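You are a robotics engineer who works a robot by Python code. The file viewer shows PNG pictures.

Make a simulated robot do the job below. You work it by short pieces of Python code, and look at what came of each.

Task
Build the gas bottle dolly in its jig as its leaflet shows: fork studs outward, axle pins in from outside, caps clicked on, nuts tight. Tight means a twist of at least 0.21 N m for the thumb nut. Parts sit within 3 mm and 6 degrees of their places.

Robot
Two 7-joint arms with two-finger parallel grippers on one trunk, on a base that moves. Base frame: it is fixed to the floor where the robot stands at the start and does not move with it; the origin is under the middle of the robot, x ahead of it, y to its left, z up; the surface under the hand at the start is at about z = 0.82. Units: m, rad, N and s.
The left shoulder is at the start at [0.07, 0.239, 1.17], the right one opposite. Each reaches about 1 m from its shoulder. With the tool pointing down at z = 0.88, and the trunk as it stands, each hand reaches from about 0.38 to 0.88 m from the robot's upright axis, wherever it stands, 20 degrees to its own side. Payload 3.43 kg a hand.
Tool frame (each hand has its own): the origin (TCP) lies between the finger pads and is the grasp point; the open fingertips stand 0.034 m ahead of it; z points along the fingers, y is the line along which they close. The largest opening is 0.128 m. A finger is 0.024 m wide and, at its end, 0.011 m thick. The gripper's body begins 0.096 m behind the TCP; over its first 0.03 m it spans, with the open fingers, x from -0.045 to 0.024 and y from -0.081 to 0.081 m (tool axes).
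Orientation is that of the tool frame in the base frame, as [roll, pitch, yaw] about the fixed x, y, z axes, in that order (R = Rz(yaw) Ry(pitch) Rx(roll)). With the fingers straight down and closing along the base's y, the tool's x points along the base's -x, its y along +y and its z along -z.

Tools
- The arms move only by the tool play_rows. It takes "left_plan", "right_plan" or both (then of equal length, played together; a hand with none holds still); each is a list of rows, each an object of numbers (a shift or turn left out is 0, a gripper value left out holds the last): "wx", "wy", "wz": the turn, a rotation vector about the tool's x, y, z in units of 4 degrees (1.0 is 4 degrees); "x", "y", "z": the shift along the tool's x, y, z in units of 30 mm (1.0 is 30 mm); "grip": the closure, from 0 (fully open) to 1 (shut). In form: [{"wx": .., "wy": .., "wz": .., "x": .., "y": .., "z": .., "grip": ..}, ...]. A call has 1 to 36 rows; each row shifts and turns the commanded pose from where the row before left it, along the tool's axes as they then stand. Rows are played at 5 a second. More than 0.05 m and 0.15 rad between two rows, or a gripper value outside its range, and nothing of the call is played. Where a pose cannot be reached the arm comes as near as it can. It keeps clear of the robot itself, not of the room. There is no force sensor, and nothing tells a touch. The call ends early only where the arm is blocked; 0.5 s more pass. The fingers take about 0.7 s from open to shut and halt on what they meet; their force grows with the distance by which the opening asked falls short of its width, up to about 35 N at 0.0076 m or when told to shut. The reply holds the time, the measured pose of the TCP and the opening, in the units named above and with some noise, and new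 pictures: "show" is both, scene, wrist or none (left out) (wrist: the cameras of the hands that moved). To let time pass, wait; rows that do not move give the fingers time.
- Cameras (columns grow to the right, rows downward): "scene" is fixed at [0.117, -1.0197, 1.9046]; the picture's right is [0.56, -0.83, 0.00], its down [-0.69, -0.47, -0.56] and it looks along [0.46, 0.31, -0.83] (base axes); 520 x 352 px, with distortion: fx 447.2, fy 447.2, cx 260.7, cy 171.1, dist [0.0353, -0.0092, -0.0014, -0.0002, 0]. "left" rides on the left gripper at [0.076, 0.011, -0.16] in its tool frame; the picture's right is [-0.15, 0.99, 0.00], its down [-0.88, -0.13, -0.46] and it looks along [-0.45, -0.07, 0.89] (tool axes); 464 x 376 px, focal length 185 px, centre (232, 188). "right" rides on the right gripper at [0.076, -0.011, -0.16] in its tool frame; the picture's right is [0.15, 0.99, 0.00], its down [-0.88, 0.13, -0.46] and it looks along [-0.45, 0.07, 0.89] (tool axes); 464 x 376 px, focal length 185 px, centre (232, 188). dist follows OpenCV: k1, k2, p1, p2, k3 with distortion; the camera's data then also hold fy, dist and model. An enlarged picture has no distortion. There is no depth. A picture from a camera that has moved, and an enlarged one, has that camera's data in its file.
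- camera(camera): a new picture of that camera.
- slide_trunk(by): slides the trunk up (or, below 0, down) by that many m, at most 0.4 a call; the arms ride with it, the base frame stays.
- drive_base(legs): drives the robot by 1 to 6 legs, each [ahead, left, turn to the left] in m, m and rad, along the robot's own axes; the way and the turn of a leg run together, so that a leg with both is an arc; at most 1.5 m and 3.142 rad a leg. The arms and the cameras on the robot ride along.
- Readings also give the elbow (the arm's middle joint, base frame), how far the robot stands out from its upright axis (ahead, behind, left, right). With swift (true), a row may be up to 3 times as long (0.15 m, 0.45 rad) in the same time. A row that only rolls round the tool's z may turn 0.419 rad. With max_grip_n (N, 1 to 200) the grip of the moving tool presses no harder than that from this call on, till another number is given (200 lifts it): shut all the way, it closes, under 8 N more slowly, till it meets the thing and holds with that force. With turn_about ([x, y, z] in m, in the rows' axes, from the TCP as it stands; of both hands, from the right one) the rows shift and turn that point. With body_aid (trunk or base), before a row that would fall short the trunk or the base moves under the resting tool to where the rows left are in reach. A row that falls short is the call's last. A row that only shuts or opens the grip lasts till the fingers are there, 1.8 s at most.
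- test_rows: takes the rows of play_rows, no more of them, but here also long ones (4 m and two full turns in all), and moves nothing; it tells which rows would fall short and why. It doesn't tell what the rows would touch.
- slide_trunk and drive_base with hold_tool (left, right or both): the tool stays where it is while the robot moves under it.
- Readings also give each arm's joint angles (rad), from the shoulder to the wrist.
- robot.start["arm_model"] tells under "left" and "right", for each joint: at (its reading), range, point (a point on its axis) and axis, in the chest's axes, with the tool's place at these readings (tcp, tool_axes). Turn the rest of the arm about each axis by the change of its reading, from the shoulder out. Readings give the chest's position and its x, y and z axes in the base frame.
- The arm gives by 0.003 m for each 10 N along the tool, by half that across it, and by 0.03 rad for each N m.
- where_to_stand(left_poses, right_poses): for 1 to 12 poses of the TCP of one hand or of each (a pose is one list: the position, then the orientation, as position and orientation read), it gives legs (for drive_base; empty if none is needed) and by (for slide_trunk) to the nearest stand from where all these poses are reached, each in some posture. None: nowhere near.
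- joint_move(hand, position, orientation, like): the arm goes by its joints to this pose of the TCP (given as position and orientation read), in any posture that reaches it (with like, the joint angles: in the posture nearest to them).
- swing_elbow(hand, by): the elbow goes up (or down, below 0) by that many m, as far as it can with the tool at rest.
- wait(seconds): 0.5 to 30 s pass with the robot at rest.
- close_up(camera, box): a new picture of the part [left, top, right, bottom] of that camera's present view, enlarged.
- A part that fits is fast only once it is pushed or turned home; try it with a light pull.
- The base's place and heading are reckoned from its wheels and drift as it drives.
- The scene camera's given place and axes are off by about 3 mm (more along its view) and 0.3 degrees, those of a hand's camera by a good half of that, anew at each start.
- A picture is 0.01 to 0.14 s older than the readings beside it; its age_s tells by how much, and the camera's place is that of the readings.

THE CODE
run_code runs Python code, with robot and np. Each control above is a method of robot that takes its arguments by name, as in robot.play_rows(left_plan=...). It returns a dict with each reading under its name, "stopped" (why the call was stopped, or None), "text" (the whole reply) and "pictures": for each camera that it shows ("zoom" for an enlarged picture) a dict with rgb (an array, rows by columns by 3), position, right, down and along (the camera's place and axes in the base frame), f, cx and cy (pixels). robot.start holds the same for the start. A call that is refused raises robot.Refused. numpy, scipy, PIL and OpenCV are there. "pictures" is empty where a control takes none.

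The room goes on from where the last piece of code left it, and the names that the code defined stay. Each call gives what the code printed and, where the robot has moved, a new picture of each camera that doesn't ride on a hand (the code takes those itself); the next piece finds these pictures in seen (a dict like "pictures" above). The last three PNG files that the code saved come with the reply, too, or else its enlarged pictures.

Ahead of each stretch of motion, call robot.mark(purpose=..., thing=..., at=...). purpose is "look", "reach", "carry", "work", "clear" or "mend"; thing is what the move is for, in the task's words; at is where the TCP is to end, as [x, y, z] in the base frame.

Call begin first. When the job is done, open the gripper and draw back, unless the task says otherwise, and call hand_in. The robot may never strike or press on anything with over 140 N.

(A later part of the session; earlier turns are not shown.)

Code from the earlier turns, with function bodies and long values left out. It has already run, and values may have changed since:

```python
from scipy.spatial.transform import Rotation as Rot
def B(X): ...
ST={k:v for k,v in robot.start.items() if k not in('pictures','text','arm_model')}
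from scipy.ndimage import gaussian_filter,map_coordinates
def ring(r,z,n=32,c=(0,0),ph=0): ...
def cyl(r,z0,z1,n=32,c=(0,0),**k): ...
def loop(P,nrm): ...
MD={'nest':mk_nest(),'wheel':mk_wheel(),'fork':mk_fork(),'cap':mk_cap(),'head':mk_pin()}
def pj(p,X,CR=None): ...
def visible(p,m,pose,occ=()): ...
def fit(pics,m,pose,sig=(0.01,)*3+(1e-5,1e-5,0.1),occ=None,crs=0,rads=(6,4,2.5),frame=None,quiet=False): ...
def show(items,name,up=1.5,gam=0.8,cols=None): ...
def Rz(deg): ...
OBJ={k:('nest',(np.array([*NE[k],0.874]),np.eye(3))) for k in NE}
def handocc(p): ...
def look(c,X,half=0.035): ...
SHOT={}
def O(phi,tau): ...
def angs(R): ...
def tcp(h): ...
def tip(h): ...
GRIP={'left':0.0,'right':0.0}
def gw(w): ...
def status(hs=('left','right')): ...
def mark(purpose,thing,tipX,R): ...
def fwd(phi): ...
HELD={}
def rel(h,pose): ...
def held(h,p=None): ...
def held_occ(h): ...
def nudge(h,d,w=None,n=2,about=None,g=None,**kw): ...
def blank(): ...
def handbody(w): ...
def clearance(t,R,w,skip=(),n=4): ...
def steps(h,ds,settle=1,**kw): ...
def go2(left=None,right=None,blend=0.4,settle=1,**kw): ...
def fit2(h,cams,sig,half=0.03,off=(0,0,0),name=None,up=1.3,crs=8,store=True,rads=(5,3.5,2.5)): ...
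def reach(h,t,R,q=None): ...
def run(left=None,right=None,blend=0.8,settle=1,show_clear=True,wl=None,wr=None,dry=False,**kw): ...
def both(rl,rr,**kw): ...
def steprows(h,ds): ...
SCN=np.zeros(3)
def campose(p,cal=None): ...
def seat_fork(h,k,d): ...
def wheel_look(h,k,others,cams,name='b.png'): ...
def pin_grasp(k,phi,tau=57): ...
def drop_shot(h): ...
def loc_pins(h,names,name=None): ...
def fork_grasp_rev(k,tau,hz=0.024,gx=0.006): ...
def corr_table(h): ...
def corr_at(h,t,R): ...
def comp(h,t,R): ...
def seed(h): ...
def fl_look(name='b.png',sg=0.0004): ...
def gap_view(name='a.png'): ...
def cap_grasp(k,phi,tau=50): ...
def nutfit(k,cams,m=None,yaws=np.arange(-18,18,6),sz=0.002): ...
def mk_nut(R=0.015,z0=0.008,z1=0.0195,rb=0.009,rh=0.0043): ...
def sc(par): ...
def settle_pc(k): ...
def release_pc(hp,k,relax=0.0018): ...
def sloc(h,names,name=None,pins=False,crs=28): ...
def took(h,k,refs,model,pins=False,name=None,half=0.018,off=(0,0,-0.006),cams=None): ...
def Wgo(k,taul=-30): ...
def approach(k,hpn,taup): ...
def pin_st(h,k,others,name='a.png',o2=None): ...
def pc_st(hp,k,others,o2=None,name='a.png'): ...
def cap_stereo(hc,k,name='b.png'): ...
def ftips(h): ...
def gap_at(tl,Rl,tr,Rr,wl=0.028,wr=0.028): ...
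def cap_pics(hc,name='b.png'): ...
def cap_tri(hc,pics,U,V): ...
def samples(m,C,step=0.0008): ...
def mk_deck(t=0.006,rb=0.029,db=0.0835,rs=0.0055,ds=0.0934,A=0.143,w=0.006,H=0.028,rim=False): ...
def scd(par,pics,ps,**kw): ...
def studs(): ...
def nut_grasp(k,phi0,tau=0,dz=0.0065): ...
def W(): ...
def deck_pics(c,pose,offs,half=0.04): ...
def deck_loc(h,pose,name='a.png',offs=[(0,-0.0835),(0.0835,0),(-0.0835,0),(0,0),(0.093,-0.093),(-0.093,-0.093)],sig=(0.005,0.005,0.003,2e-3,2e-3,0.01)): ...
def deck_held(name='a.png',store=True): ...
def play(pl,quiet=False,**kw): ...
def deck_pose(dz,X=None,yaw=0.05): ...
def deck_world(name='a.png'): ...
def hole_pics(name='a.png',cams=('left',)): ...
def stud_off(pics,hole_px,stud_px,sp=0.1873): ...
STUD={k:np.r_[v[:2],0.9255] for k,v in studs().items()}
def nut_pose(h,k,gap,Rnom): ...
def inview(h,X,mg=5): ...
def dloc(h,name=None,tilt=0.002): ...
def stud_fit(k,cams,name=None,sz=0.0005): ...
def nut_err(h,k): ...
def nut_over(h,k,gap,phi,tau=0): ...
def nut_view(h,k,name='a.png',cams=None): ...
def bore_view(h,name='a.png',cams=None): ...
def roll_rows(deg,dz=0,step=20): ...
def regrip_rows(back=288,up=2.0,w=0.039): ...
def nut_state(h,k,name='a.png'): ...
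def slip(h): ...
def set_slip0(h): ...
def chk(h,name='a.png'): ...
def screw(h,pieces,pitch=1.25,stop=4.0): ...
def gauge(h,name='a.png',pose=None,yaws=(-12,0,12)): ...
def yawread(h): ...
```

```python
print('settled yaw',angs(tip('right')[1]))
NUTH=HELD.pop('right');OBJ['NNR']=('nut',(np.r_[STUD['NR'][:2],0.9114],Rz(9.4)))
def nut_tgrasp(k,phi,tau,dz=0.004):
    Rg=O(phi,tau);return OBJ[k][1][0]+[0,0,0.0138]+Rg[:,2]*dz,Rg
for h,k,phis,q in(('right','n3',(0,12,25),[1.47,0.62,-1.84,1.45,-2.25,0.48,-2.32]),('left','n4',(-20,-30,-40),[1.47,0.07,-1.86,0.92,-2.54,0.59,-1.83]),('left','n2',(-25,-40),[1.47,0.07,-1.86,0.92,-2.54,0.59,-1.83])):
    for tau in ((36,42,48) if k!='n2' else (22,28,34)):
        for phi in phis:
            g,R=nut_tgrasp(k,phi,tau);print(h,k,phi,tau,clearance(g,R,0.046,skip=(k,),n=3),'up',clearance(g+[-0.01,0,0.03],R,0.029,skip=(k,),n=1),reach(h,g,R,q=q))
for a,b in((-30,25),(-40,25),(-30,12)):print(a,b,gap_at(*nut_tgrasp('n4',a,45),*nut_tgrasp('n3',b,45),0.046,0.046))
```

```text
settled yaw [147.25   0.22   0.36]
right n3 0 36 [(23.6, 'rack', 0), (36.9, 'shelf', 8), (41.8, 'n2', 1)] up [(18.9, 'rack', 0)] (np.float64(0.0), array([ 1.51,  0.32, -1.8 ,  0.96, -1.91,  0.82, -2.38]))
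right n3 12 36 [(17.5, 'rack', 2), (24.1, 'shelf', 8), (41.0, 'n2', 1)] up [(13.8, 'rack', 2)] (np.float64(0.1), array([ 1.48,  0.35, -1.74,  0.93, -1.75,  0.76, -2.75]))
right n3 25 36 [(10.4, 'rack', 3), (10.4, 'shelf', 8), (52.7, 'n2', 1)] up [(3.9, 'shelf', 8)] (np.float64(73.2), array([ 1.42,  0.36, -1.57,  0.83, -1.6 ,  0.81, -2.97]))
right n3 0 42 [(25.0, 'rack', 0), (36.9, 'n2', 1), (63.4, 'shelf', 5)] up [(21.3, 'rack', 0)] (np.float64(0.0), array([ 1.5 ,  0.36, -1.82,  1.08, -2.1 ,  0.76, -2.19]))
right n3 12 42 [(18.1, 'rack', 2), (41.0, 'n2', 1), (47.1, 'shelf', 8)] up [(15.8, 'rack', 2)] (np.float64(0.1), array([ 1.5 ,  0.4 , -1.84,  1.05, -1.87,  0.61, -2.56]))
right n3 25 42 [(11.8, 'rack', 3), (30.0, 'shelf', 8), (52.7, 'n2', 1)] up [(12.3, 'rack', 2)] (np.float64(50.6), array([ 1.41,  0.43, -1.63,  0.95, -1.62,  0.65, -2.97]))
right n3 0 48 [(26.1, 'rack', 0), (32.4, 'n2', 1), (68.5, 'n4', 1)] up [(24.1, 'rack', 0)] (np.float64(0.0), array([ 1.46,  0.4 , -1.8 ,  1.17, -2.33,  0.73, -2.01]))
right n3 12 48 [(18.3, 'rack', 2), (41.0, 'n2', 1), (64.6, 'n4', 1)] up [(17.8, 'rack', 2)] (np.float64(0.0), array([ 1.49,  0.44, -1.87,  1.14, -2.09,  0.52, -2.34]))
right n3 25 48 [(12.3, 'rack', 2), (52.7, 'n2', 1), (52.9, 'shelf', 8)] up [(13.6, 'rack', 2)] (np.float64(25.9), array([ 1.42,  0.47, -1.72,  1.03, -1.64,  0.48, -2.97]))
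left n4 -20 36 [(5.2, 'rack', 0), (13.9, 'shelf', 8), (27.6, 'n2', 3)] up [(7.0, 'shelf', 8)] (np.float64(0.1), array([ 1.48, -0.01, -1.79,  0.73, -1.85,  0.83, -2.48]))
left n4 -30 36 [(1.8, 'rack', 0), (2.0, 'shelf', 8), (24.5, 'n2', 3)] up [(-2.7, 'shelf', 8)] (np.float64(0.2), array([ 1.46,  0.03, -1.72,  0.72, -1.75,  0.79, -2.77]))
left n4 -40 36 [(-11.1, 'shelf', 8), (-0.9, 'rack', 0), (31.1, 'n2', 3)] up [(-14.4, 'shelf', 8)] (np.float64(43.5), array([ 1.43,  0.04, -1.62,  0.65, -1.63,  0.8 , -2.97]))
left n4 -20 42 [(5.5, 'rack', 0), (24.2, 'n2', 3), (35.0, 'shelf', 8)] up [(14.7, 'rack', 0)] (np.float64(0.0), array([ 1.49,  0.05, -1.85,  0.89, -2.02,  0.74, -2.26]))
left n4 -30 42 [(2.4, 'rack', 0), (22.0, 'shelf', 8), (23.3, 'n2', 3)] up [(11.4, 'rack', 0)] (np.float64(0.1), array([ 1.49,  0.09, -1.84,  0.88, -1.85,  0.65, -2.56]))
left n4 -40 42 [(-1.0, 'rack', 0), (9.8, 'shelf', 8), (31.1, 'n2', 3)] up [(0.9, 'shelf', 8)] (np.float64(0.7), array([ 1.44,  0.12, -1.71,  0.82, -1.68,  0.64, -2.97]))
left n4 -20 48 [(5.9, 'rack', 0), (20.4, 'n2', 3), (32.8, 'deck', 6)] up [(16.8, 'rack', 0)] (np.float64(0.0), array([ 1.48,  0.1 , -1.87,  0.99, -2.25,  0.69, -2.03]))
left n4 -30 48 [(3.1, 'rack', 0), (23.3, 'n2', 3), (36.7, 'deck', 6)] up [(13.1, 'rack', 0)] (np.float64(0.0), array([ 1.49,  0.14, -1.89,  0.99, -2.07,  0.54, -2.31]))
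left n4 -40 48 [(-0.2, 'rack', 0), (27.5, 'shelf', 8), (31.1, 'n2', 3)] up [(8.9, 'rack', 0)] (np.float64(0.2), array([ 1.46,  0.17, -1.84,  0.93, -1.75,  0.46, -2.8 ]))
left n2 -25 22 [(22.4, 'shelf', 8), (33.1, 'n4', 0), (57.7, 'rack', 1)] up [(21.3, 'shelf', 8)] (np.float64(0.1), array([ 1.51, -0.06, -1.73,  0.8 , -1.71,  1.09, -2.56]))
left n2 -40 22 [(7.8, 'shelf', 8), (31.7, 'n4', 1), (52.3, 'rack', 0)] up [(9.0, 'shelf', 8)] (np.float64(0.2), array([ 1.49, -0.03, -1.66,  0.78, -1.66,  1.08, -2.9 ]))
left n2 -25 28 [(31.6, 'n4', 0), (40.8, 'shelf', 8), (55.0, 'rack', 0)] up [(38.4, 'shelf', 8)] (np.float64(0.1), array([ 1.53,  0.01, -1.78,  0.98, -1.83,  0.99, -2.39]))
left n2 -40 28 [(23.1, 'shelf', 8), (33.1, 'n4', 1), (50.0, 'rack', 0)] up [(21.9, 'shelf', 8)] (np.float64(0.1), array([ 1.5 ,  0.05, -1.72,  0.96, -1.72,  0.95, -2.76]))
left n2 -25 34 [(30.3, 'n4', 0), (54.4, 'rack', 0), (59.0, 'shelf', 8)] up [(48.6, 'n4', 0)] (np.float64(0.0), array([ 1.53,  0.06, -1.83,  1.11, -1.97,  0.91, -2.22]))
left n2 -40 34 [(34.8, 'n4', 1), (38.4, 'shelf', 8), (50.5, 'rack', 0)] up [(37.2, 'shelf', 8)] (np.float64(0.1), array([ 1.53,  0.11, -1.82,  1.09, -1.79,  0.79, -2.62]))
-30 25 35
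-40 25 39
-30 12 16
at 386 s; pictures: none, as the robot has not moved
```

```python
print([(np.round(c.V.min(0)+OBJ['rack'][1][0],4),np.round(c.V.max(0)+OBJ['rack'][1][0],4)) for c in MD['rack']['pr']])
for tau in(44,48):
    for phi in(0,-5,-10):
        g,R=nut_tgrasp('n4',phi,tau,0.003);print(phi,tau,clearance(g,R,0.042,skip=('n4',),n=3),reach('left',g,R,q=[1.47,0.07,-1.86,0.92,-2.54,0.59,-1.83]))
g4,R4=nut_tgrasp('n4',-6,45,0.003);p4=g4-R4[:,2]*0.05+[0,0,0.012]
def W():
    tl,Rl=tip('left');tr,Rr=tip('right')
    wr=[(tr+[0,0,0.012],Rr,None,0.3),(tr+[0,0,0.05],O(170,0),None),(np.array([0.58,-0.45,1.0]),O(-110,0),None),(np.array([0.67,-0.64,1.0]),O(-35,8),0.046),(np.array([0.80,-0.71,0.97]),O(8,38),0.046)]
    wl=[(tl+[0.002,-0.004,0],Rl,None,0.007),(np.array([0.78,-0.20,1.02]),O(0,18),0.042,0.7),(np.array([0.90,-0.43,0.965]),O(-5,42),0.042,0.8),(comp('left',p4,R4),R4,0.042,0.5)]
    return wl,wr
wl,wr=W();g_=GRIP['right'];GRIP['right']=gw(0.04);run(wl,wr,dry=True);GRIP['right']=g_
```

```text
[(array([ 1.0405, -0.714 ,  0.8292]), array([ 1.0705, -0.474 ,  0.8732]))]
0 44 [(10.7, 'rack', 0), (36.6, 'n2', 3), (70.0, 'n3', 3)] (np.float64(0.0), array([ 1.48, -0.07, -1.88,  0.79, -2.19,  0.95, -1.84]))
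-5 44 [(9.8, 'rack', 0), (33.8, 'n2', 3), (62.9, 'shelf', 8)] (np.float64(0.0), array([ 1.49, -0.03, -1.87,  0.85, -2.19,  0.9 , -1.9 ]))
-10 44 [(8.7, 'rack', 0), (30.4, 'n2', 3), (56.2, 'shelf', 8)] (np.float64(0.0), array([ 1.49,  0.01, -1.87,  0.89, -2.18,  0.84, -1.97]))
0 48 [(11.0, 'rack', 0), (32.6, 'n2', 3), (70.0, 'n3', 3)] (np.float64(0.0), array([ 1.48, -0.06, -1.91,  0.86, -2.3 ,  0.95, -1.71]))
-5 48 [(9.9, 'rack', 0), (30.1, 'n2', 3), (70.0, 'n3', 3)] (np.float64(0.0), array([ 1.49, -0.01, -1.9 ,  0.92, -2.31,  0.89, -1.77]))
-10 48 [(8.8, 'rack', 0), (26.8, 'n2', 3), (62.5, 'deck', 6)] (np.float64(0.0), array([ 1.49,  0.03, -1.89,  0.96, -2.31,  0.83, -1.84]))
left: 65:deck0/999 65:deck0/999 65:deck0/999 65:deck0/999 65:deck0/999 65:deck0/999 65:deck0/999 65:deck0/999 65:deck0/999 65:deck0/999 65:deck0/999 65:deck0/999 64:deck0/999 65:deck0/999 67:FFL0/999 52:deck0/999 69:deck1/999 70:shelf5/999 62:shelf5/999 59:shelf5/999 54:n22/999 40:n22/999 42:n23/999 38:n40/999
right: 3:NNR2/999 3:NNR2/999 3:NNR2/999 20:deck0/999 33:deck0/999 39:deck0/999 44:deck0/999 50:deck0/999 56:deck0/999 61:deck2/999 70:deck2/999 119:deck1/999 148:deck1/999 146:deck1/999 151:deck1/999 145:shelf4/999 145:shelf4/999 145:shelf4/999 143:shelf5/999 144:shelf5/999 131:shelf5/999 120:shelf5/999
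gap [139, 136, 136, 167, 179, 198, 211, 171, 151, 131, 96, 102, 116, 115]
test 37 rows: every row is in reach
at 386 s; pictures: scene
```

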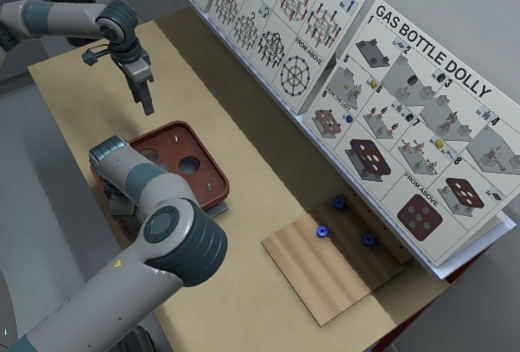

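```python
mark('clear','thumb nut',np.array([0.80,-0.71,0.97]),O(8,38))
play({'right_plan':[dict(wz=-0.25),dict(grip=gw(0.04))]},quiet=True)
wl,wr=W();mark('reach','thumb nut',g4,R4)
run(wl,wr,show_clear=False)
sloc('left',['n4','n2','n3'],name='a.png');sloc('right',['n2','n3'],name='b.png');status()
X=OBJ['NNR'][1][0];show([(look('scene',X+[0,0,0.01],0.03),[(MD['nut'],OBJ['NNR'][1])])],'c.png',gam=0.7)
```

```text
gap [140, 137, 136, 167, 179, 198, 210, 171, 151, 131, 96, 101, 116, 115]
test 37 rows: every row is in reach
left tip [ 0.983  -0.4856  0.886 ] [-5.99 44.84  0.16] open 0.0418 q [ 1.45  0.1  -1.62  1.15 -2.4   1.13 -1.88] elb [ 0.63 -0.18  1.12]
right tip [ 0.8005 -0.7106  0.9717] [ 8.04 38.07 -0.1 ] open 0.0457 q [ 1.7   0.95 -1.71  1.95 -2.02  1.06 -2.24] elb [ 0.4  -0.97  1.2 ]
  loc left [('n4', 122), ('n2', 128), ('n3', 137)] [-3.5  2.8 -1.2 -0.4 -0.6  0.6] 
  loc right [('n2', 148), ('n3', 173)] [ 1.1  3.  -0.5  1.1  0.4  0.9] 
left tip [ 0.9823 -0.4861  0.8852] [-5.93 44.93  0.15] open 0.0418 q [ 1.45  0.1  -1.62  1.15 -2.4   1.13 -1.88] elb [ 0.63 -0.18  1.12]
right tip [ 0.8015 -0.7073  0.9712] [ 8.09 38.06 -0.03] open 0.0457 q [ 1.7   0.95 -1.71  1.95 -2.02  1.06 -2.24] elb [ 0.4  -0.97  1.2 ]
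at 396 s; pictures: scene, a.png, b.png, c.png
```

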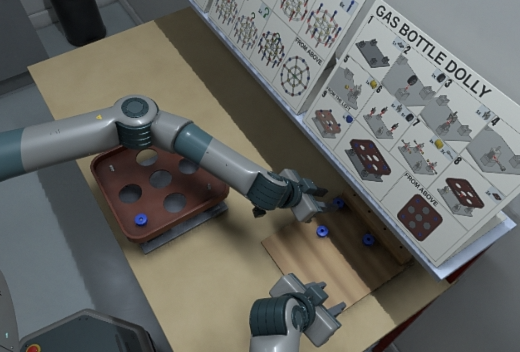

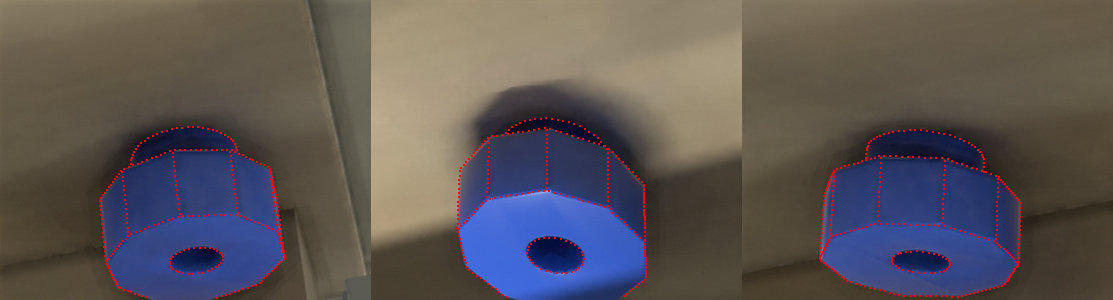

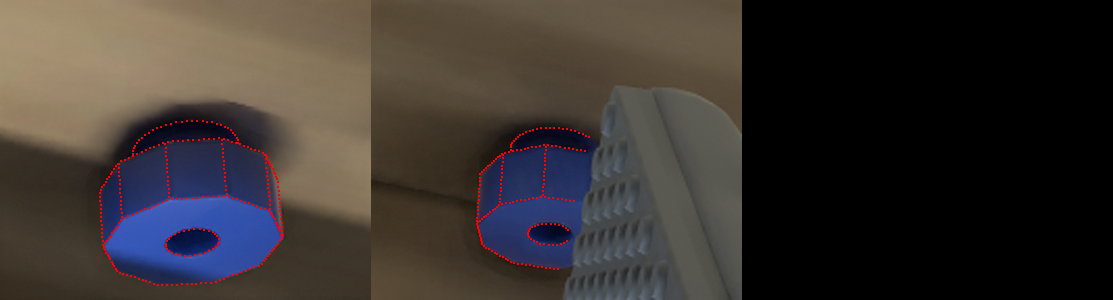

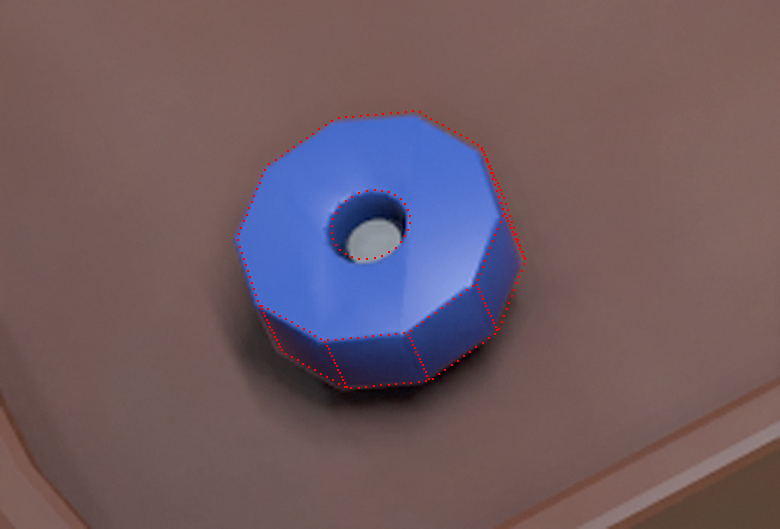

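```python
g4,R4=nut_tgrasp('n4',-4,45,0.0035)
go2([(g4-R4[:,2]*0.02+[0,0,0.005],R4,0.042,0.5),(g4,R4,0.042,0.25)],None,settle=2,quiet=True)
sloc('left',['n4','n2','n3'],name='a.png');g4,R4=nut_tgrasp('n4',-4,45,0.0035);t,R=tip('left');print('to go',np.round((g4-t)*1e3,1),'tool',np.round(R.T@(g4-t)*1e3,1),angs(R))
```

```text
loc left [('n4', 145), ('n2', 138), ('n3', 135)] [-3.2  2.5 -0.1 -0.6 -0.6 -0.5] 
to go [-1.5  0.6 -0.2] tool [ 1.3  0.5 -1. ] [-4.28 44.82  0.26]
at 398 s; pictures: scene, a.png
```

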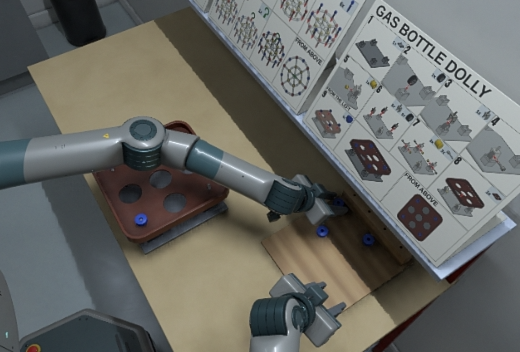

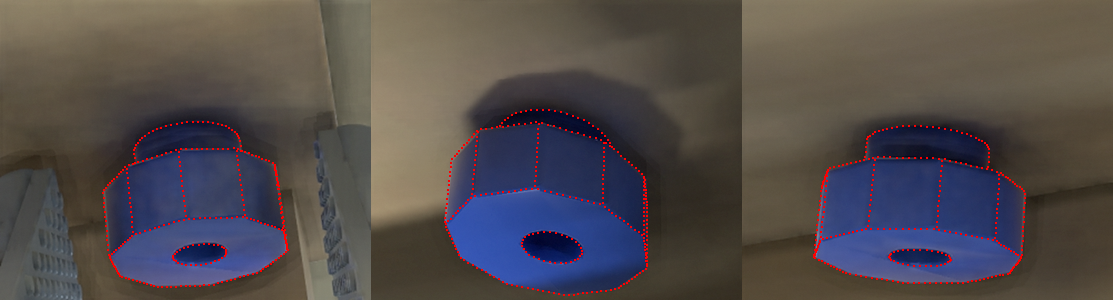

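```python
play({'left_plan':[dict(grip=1.0)]},quiet=True)
took('left','n4',['n2','n3'],'nut',name='a.png',half=0.024,off=(0,0,0.012))
q0=np.array(ST['left_joint angles'])
for phis in((-10,-30,-50,-70),(10,30,50,70,90)):
    q=np.array([1.5,1.0,-1.5,2.2,-2.2,1.3,-1.8])
    for phi in phis:
        t,R=nut_pose('left','NL',-0.011,O(phi,45));e,q=reach('left',t,R,q=q);print(phi,e,q,clearance(t,R,0.029,skip=('FNL',),n=2))
print([(j['range']) for j in robot.start['arm_model']['left']['joints']] if 'joints' in robot.start['arm_model']['left'] else robot.start['arm_model']['left'].keys())
```

```text
loc left [('n2', 141), ('n3', 138)] [-3.3  2.5  0.2  0.   0.2 -0.2] 
left opening 0.0274 rel [10.5  0.4  5.4]
  fit n [259] med px 0.73
  held n4 shift(tool,mm) [ 0.01 -0.06  0.15] turn(tool,deg) [-0.17  0.3  -0.18]
[10.5 -0.1  5.5]
-10 287.6 [ 1.03  1.62 -1.35  2.48 -2.66  1.35 -1.71] [(3.7, 'deck', 1), (19.2, 'WNL', 0)]
-30 193.0 [ 0.97  1.76 -1.29  2.48 -2.48  0.81 -2.17] [(3.6, 'deck', 1), (17.5, 'WNL', 0)]
-50 71.9 [ 0.08  1.94 -0.58  2.48 -2.35  0.26 -2.47] [(2.9, 'deck', 3), (16.0, 'WNL', 0)]
-70 0.1 [-0.32  2.24 -0.42  2.4  -2.49 -0.27 -2.52] [(2.9, 'deck', 3), (15.8, 'WNL', 0)]
10 250.6 [ 1.7   1.1  -2.06  2.48 -2.59  1.94 -1.02] [(9.8, 'deck', 1), (19.3, 'WNL', 2)]
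30 173.6 [ 1.99  0.58 -2.35  2.48 -2.19  1.87 -0.23] [(4.3, 'deck', 1), (18.2, 'WNL', 2)]
50 85.4 [ 2.01  0.4  -2.3   2.48 -1.84  1.76  0.04] [(3.2, 'deck', 1), (17.2, 'WNL', 2)]
70 1.4 [ 2.    0.38 -2.26  2.48 -1.59  1.72  0.15] [(3.2, 'deck', 1), (16.0, 'WNL', 2)]
90 0.0 [ 1.98  0.42 -2.23  2.3  -1.39  1.73  0.23] [(6.3, 'deck', 1), (15.3, 'WNL', 2)]
dict_keys(['at', 'range', 'point', 'axis', 'slides', 'tcp', 'tool_axes'])
at 398 s; pictures: scene, a.png
```

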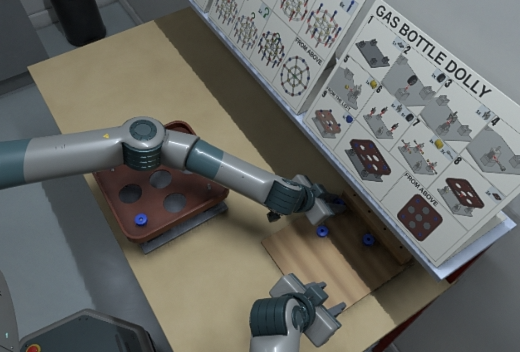

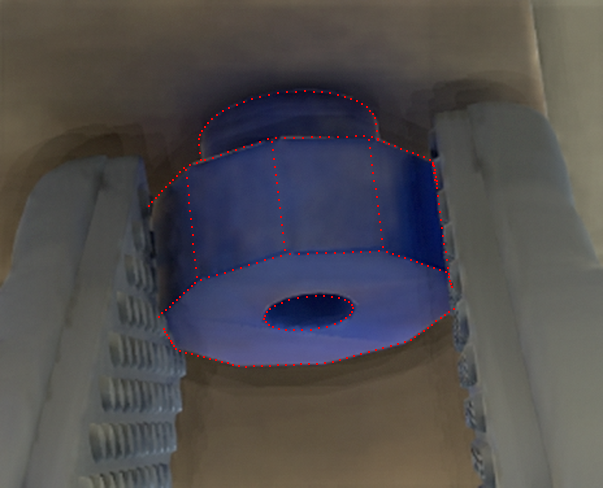

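```python
for phi in(90,105,120,135):
    t,R=nut_pose('left','NL',-0.011,O(phi,45));e,q=reach('left',t,R,q=[1.98,0.42,-2.23,2.3,-1.39,1.73,0.23]);print(phi,e,q,clearance(t,R,0.039,skip=('FNL',),n=3))
tl,Rl=tip('left');tr,Rr=tip('right')
hn,Rhn=nut_pose('left','NL',0.03,O(115,45))
g3,R3=nut_tgrasp('n3',2,44,0.0045);p3_=g3-R3[:,2]*0.05+[0,0,0.012]
wl=[(tl+[-0.008,0,0.015],Rl,None,0.3),(tl+[-0.06,0.01,0.075],Rl,None,0.8),(np.array([0.83,-0.35,0.995]),O(12,38),None),(np.array([0.70,-0.19,1.03]),O(65,33),None),(np.array([0.57,-0.12,1.01]),O(108,42),None),(comp('left',hn,Rhn),Rhn,None,0.45)]
wr=[(tr+[0.002,0,0],Rr,None,0.004),(np.array([0.90,-0.65,0.94]),O(4,43),0.044,0.5),(comp('right',p3_,R3),R3,0.044,0.35)]
run(wl,wr,dry=True,wl=0.028)
```

```text
90 0.0 [ 1.98  0.42 -2.23  2.3  -1.39  1.73  0.23] [(3.3, 'deck', 1), (15.3, 'WNL', 2), (27.6, 'PNL', 2)]
105 0.0 [ 1.95  0.47 -2.21  2.17 -1.27  1.76  0.3 ] [(6.9, 'deck', 0), (15.6, 'WNL', 2), (27.7, 'PNL', 2)]
120 0.0 [ 1.92  0.53 -2.19  2.05 -1.16  1.78  0.39] [(6.7, 'deck', 0), (15.6, 'WNL', 2), (27.6, 'PNL', 2)]
135 0.0 [ 1.88  0.6  -2.15  1.95 -1.07  1.8   0.51] [(7.8, 'deck', 2), (15.4, 'WNL', 2), (27.6, 'PNL', 2)]
left: 8:rack0/10rack 9:rack0/12rack 20:rack0/26rack 42:n22/43n2 56:n22/76n2 72:shelf5/82FFR 55:deck1/47deck 44:deck0/58deck 51:deck0/66deck 57:deck2/74deck 62:deck2/81deck 73:deck2/86deck 96:deck3/82deck 70:deck1/70deck 48:deck0/61deck 30:deck0/39deck 20:deck0/29deck
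right: 118:shelf5/999 118:shelf5/999 118:shelf5/999 118:shelf5/999 117:shelf5/999 117:shelf5/999 117:shelf5/999 117:shelf5/999 115:shelf5/999 106:shelf5/999 94:shelf5/999 83:shelf5/999 70:n20/999 56:n20/999 49:n20/999 40:n21/999 39:n30/999
gap [123, 121, 113, 115, 138, 180, 207, 220, 230, 223, 234, 256, 258, 258]
test 26 rows: every row is in reach
at 398 s; pictures: scene
```

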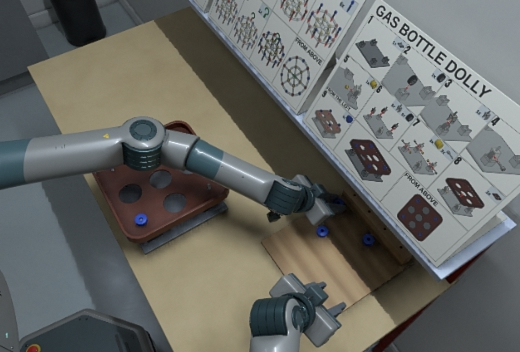

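```python
mark('carry','thumb nut',hn,Rhn)
run(wl,wr,show_clear=False)
dloc('left',name='c.png');fit2('left',['left'],(0.0005,0.0003,0.0005,0.01,0.01,0.03),half=0.024,off=(0,0,0.010),crs=12)
ps,pp=stud_fit('NL',['left'],sz=1e-5);e=nut_err('left','NL')
X,R=held('left');p=look('left',X-[0,0,0.012],0.04);p2=look('scene',X-[0,0,0.005],0.04)
show([(q,[(MD['nut'],(X,R)),(MD['stud'],(STUD['NL'],np.eye(3)))]) for q in(p,p2)],'a.png',up=1.4,gam=0.7)
sloc('right',['n3','n2'],name='b.png')
```

```text
gap [123, 121, 113, 115, 138, 180, 207, 220, 230, 223, 234, 256, 258, 258]
test 26 rows: every row is in reach
left tip [ 0.5344 -0.1035  0.9676] [115.06  44.9    0.67] open 0.0273 q [ 2.05  0.51 -2.24  2.14 -1.12  1.74  0.33] elb [0.56 0.01 1.34]
right tip [ 0.9793 -0.6159  0.8895] [ 1.98 44.24 -0.02] open 0.0445 q [ 1.51  0.49 -1.71  1.35 -2.24  0.89 -2.12] elb [ 0.53 -0.83  1.15]
  dloc left [197, 95, 98] med 0.66 deck seen off by [ 0.2  -1.52 -0.  ] shot [ 0.8 -1.  -0.3  0.9 -1.1  4.5]
  fit n [248] med px 0.72
  held n4 shift(tool,mm) [ 0.13 -0.    0.2 ] turn(tool,deg) [ 0.04 -0.03  0.18]
  stud NL ['left'] [49] off [-0.85  0.51  0.  ]
nut bottom - stud tip [-6.95  2.19 28.43] tilt [0.25 0.21] yaw 117.7 hand [115.31  44.91   0.59] open 0.0273 j7 0.33
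  loc right [('n3', 137), ('n2', 137)] [-0.1  1.5  0.1  0.2 -0.1  0.6]
at 404 s; pictures: scene, c.png, a.png, b.png
```

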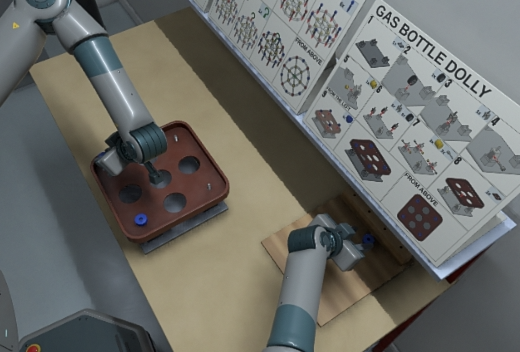

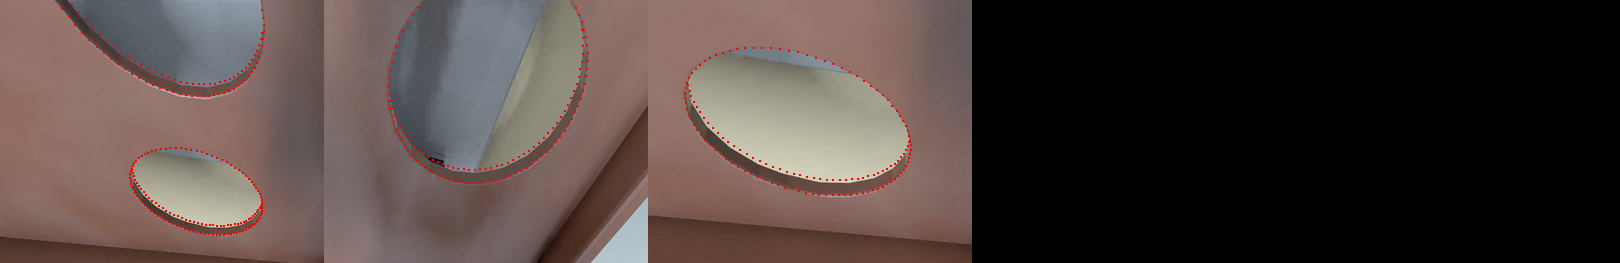

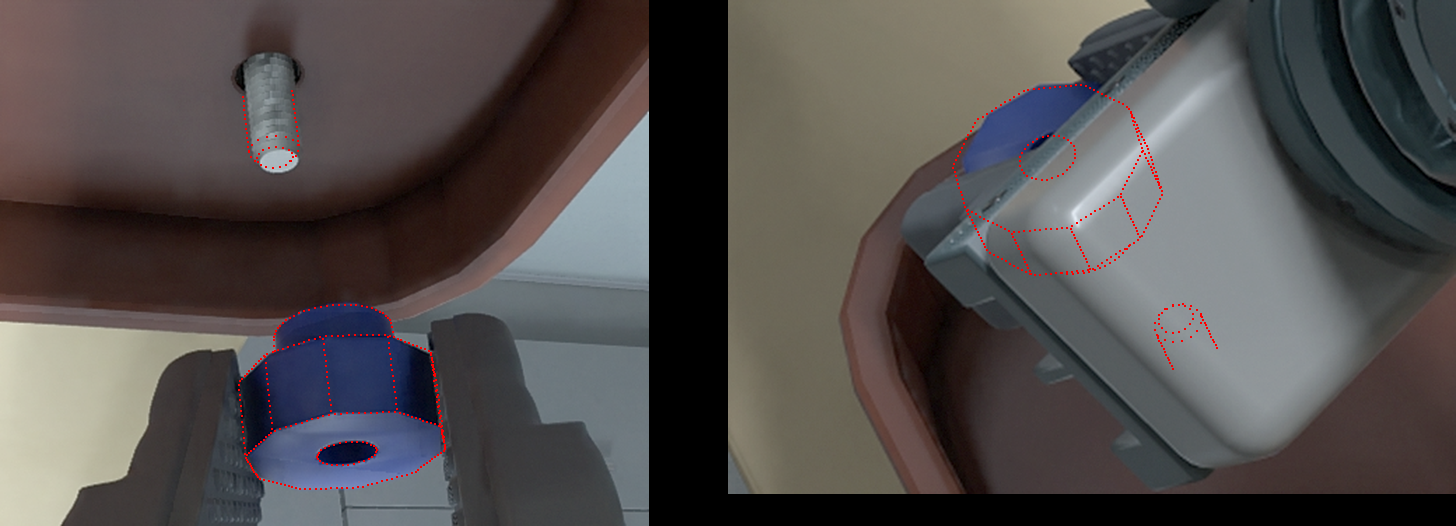

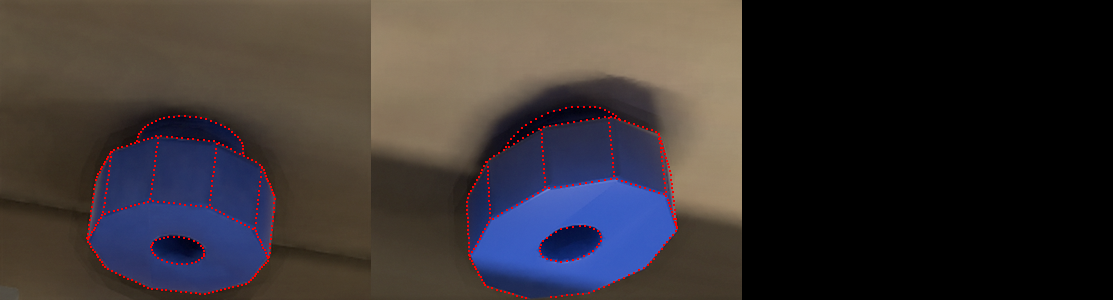

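```python
STUD['NL']=ps[0].copy()
t,R=nut_pose('left','NL',0.003,O(115,45));g3,R3=nut_tgrasp('n3',2,44,0.0045)
go2([(t+[0,0,0.012],R,None,0.4),(t,R,None,0.2)],[(g3-R3[:,2]*0.02+[0,0,0.005],R3,0.044,0.5),(g3,R3,0.044,0.25)],settle=2,quiet=True)
sloc('right',['n3','n2'],name='b.png');g3,R3=nut_tgrasp('n3',2,44,0.0045);t,R=tip('right');D3=g3-t;print('right to go',np.round((g3-t)*1e3,1),'tool',np.round(R.T@(g3-t)*1e3,1),angs(R))
def nut_look(h,k,cams=None):
    dloc(h,name='c.png');ps,pp=stud_fit(k,[h],sz=1e-5);e=nut_err(h,k)
    X,R=held(h);pics=[look(c,X+[0,0,0.002],0.025) for c in (cams or [h,'scene'])]
    show([(q,[(MD['nut'],(X,R)),(MD['stud'],(STUD[k],np.eye(3)))],held_occ(h)) for q in pics],'a.png',up=1.3,gam=0.7,cols=3);return e,ps
e,ps=nut_look('left','NL')
```

```text
loc right [('n3', 146), ('n2', 130)] [-0.4  1.9 -0.2 -0.3 -0.4  0.9] 
right to go [-0.1 -1.5  0.3] tool [-0.1 -1.5 -0.3] [ 1.93 43.97  0.38]
  dloc left [195, 102, 86] med 0.68 deck seen off by [ 0.82 -2.14 -1.  ] shot [ 0.2 -0.3  0.9  0.1 -0.9  4.5]
  stud NL ['left'] [30] off [0.   0.22 0.  ]
nut bottom - stud tip [ 1.64 -1.04  3.41] tilt [-0.27 -0.05] yaw 117.6 hand [115.21  44.93   0.01] open 0.0273 j7 0.35
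at 406 s; pictures: scene, b.png, c.png
```

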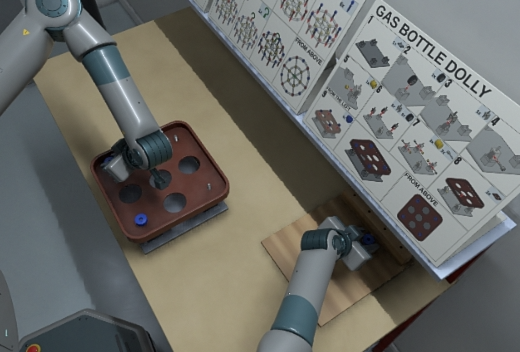

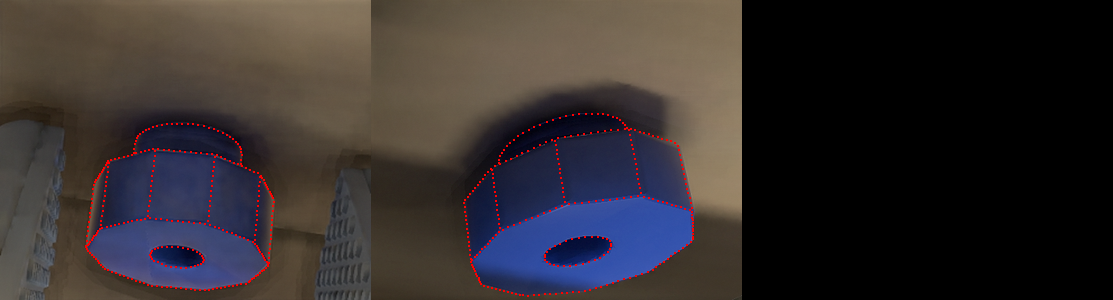

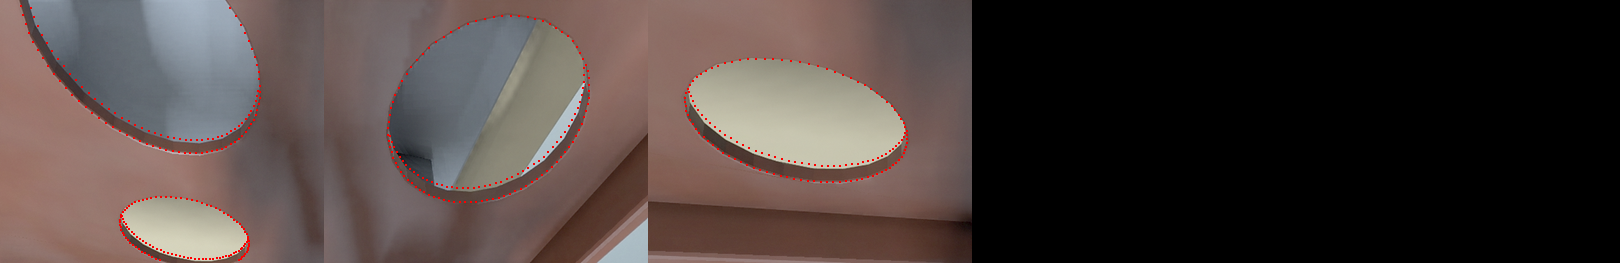

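View a.png

```text
The path a.png is not an absolute path, it should start with `/`. Maybe you meant /a.png?
```

```python
import os;print(os.getcwd())
X,R=held('left');pics=[look(c,X+[0,0,0.002],0.025) for c in ('left','scene')]
show([(q,[(MD['nut'],(X,R)),(MD['stud'],(STUD['NL'],np.eye(3)))],held_occ('left')) for q in pics],'d.png',up=1.3,gam=0.7,cols=2)
```

```text
/workdir/runs/start0
at 406 s; pictures: d.png
```

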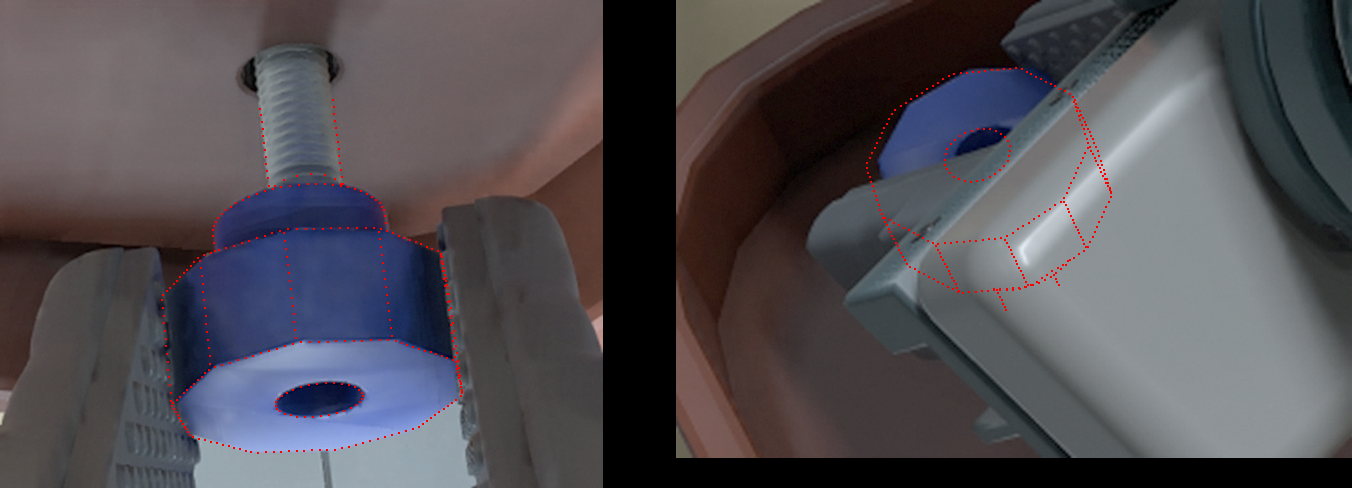

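```python
both(steprows('left',[(-1.5,1.1,-0.8),(0,0,-1.5),(0,0,-2),(0,0,-2.5)])+[{},{}],nudge('right',D3*0.9,n=1,rows=True)+[{},{},{},dict(grip=1.0)])
took('right','n3',['n2'],'nut',name='b.png',half=0.024,off=(0,0,0.012))
def nut_look(h,k,cams=None,name='d.png'):
    dloc(h,name=None);fit2(h,[h],(0.0003,0.0003,0.0003,0.01,0.01,0.02),half=0.024,off=(0,0,0.010));e=nut_err(h,k)
    X,R=held(h);pics=[look(c,X+[0,0,0.002],0.025) for c in (cams or [h,'scene'])]
    show([(q,[(MD['nut'],(X,R)),(MD['stud'],(STUD[k],np.eye(3)))],held_occ(h)) for q in pics],name,up=1.3,gam=0.7);return e
e=nut_look('left','NL')
```

```text
loc right [('n2', 130)] [-0.6  3.   0.6  0.2  0.1  0.3] 
right opening 0.027 rel [9.8 0.1 6.3]
  fit n [242] med px 0.62
  held n3 shift(tool,mm) [-0.64  0.42 -0.81] turn(tool,deg) [-0.64  0.35 -0.13]
[9.2 0.4 5.5]
  dloc left [183, 108, 94] med 0.55 deck seen off by [ 0.23 -1.04 -0.81] shot [ 0.8 -1.4  0.8  0.4 -0.5  4.2]
  fit n [253] med px 0.61
  held n4 shift(tool,mm) [-0.04  0.    0.04] turn(tool,deg) [-0.06  0.02  0.06]
nut bottom - stud tip [ 0.47  0.26 -1.03] tilt [-0.18 -0.26] yaw 117.6 hand [115.27  45.17  -0.09] open 0.0273 j7 0.35
at 408 s; pictures: scene, b.png, z.png, d.png
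```

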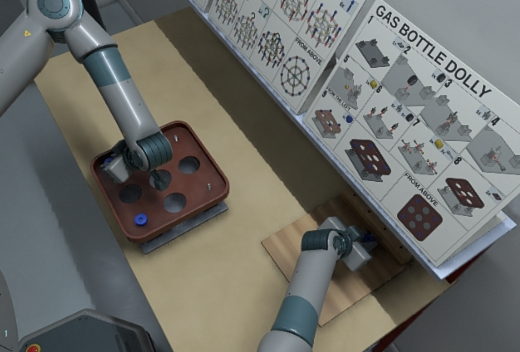

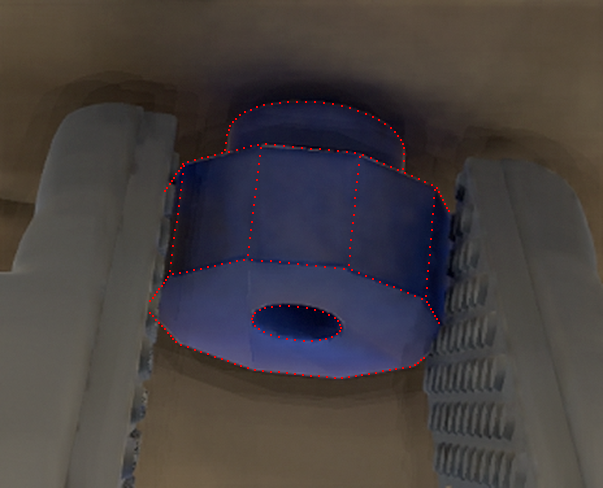

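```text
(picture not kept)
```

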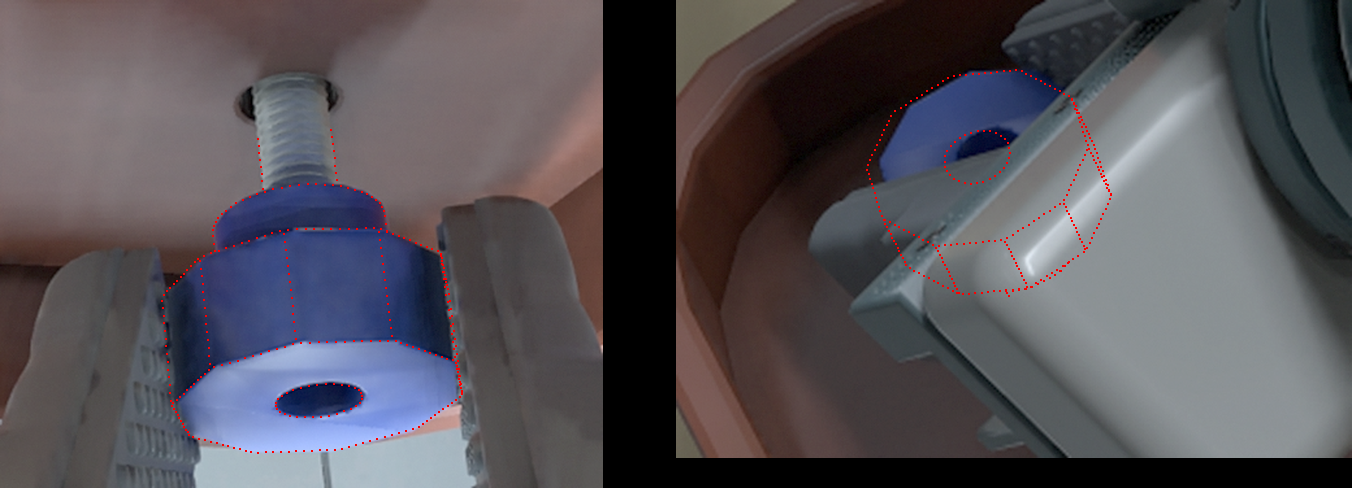

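```python
f=fwd(115);sw=lambda a,l=0,z=0:tuple(f[:2]*a+np.array([-f[1],f[0]])*l)+(z,)
steps('left',[sw(-1.5,0.6,-0.3),sw(0),sw(3.0,0,-0.3),sw(0),sw(-1.5,0,-0.4)],settle=1,quiet=True)
e=nut_look('left','NL')
```

```text
dloc left [183, 104, 88] med 0.59 deck seen off by [ 0.16 -3.17 -1.29] shot [ 0.8  0.8  1.2  0.1 -0.8  3.4]
  fit n [218] med px 0.64
  held n4 shift(tool,mm) [-0.18  0.13 -0.04] turn(tool,deg) [ 0.11 -0.14  0.49]
nut bottom - stud tip [ 0.19 -0.27 -1.03] tilt [ 0.1  -0.56] yaw 117.1 hand [115.14  45.43  -0.23] open 0.027 j7 0.36
at 409 s; pictures: scene, z.png, d.png
```

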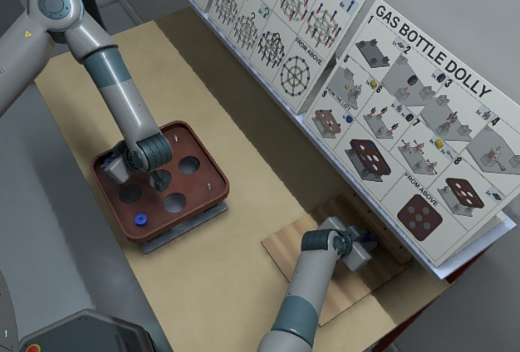

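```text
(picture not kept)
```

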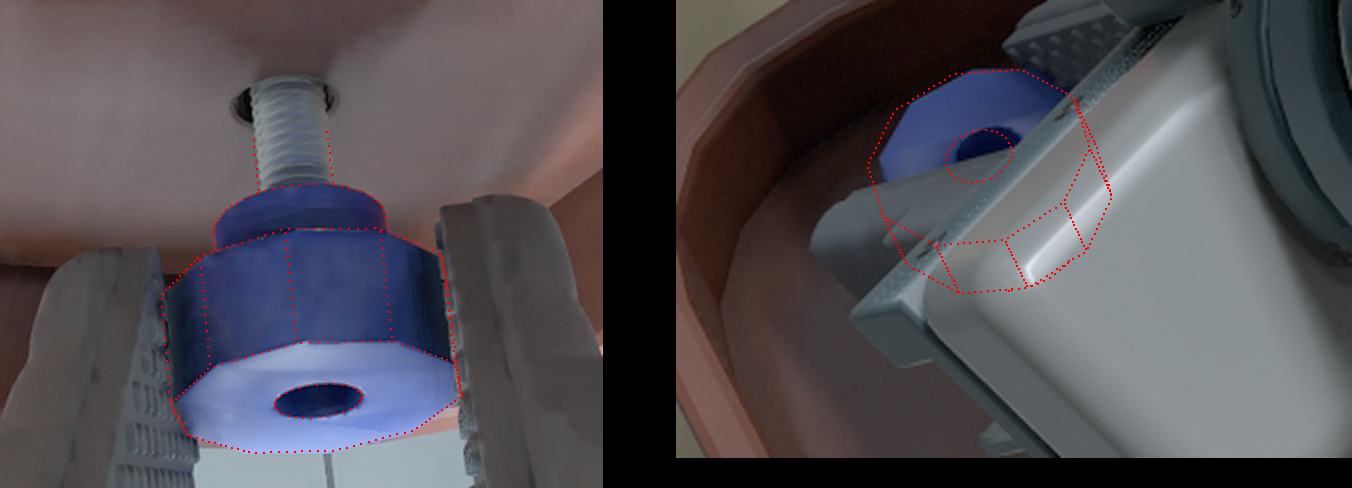

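```python
def scene_tie(offs=((-0.0835,0),(0,0),(0,0.0835),(0.0835,0),(0,-0.0835))):
    SCN[:]=0;Xd,Rd_=OBJ['deck'][1];m=MD['deckh'];ex=[(handbody(ST[h+'_opening']),tcp(h)) for h in('left','right')]
    pics=[look('scene',Xd+Rd_@[a,b,0.004],0.04) for a,b in offs];pics=[p for p in pics if len(visible(p,m,(Xd,Rd_),ex)[0])>15]
    p2,ob=fit(pics,m,(Xd,Rd_),sig=(0.003,0.003,1e-5,1e-5,1e-5,0.005),crs=12,occ=ex,frame=np.eye(3),quiet=True)
    print('scene sees deck off by',np.round((p2[0]-Xd)*1e3,2),np.round(np.degrees(Rot.from_matrix(p2[1]@Rd_.T).as_rotvec()),2),[len(o[1]) for o in ob])
    show([(p,[(m,p2)],ex) for p in pics],'b.png',up=0.7,gam=0.6,cols=4)
    return lambda X,R:(p2[0]+p2[1]@Rd_.T@(X-Xd),p2[1]@Rd_.T@R)
G=scene_tie();X,R=held('left');C,_=campose(look('left',X,0.02));ray=(X+[0,0,0.015]-C)/np.linalg.norm(X+[0,0,0.015]-C);print(ray)
p=look('scene',X+[0,0,0.019],0.02)
mt=dict(pr=[],ln=loop(ring(0.0148,0.0193,10),(0,0,1))+loop(ring(0.0044,0.0193,24),(0,0,1)))
show([(p,[(mt,G(X+ray*d,R))]) for d in(-0.003,0,0.003)],'d.png',up=1.0,gam=0.6,cols=3)
```

```text
scene sees deck off by [ 0.69 -0.7   0.  ] [ 0.  -0.  -0.2] [81, 49, 40, 88]
[-0.3411  0.8588 -0.3823]
at 409 s; pictures: b.png, d.png
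```

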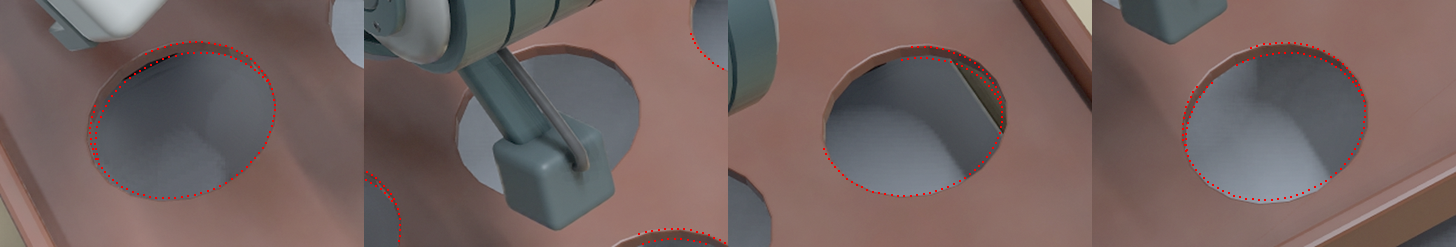

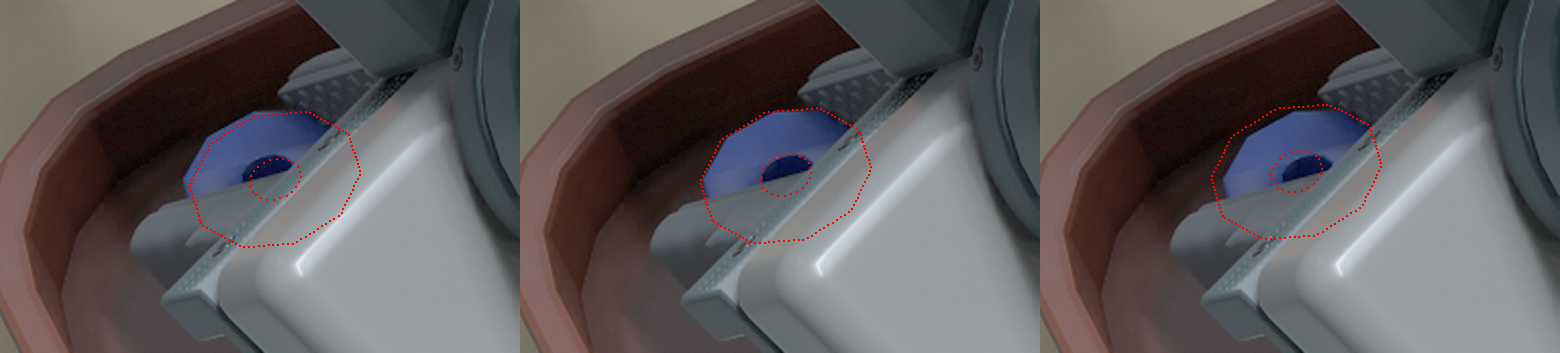

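```python
steps('left',[sw(0.4,-0.3,1.5),sw(0.8,0,1.2)],settle=1,quiet=True)
e=nut_look('left','NL');print('along',e@f*1e3,'across',e@[-f[1],f[0],0]*1e3)
```

```text
dloc left [173, 103, 92] med 0.54 deck seen off by [ 0.86 -1.22 -0.32] shot [ 0.1 -1.2  0.3  0.  -0.7  4.1]
  fit n [223] med px 0.50
  held n4 shift(tool,mm) [-0.03  0.07  0.05] turn(tool,deg) [ 0.2  -0.1   0.38]
nut bottom - stud tip [-0.12  0.05 -0.97] tilt [ 0.17 -0.18] yaw 116.8 hand [115.21  45.01  -0.13] open 0.027 j7 0.35
along 0.09390947291927416 across 0.09237923131979195
at 410 s; pictures: scene, z.png, d.png
```

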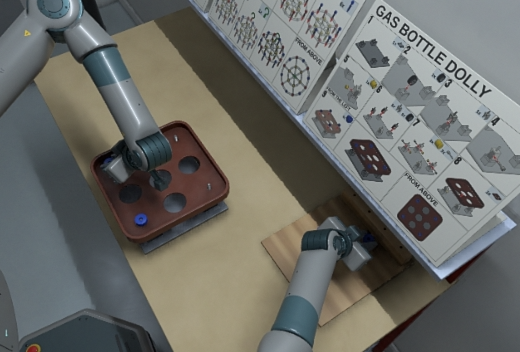

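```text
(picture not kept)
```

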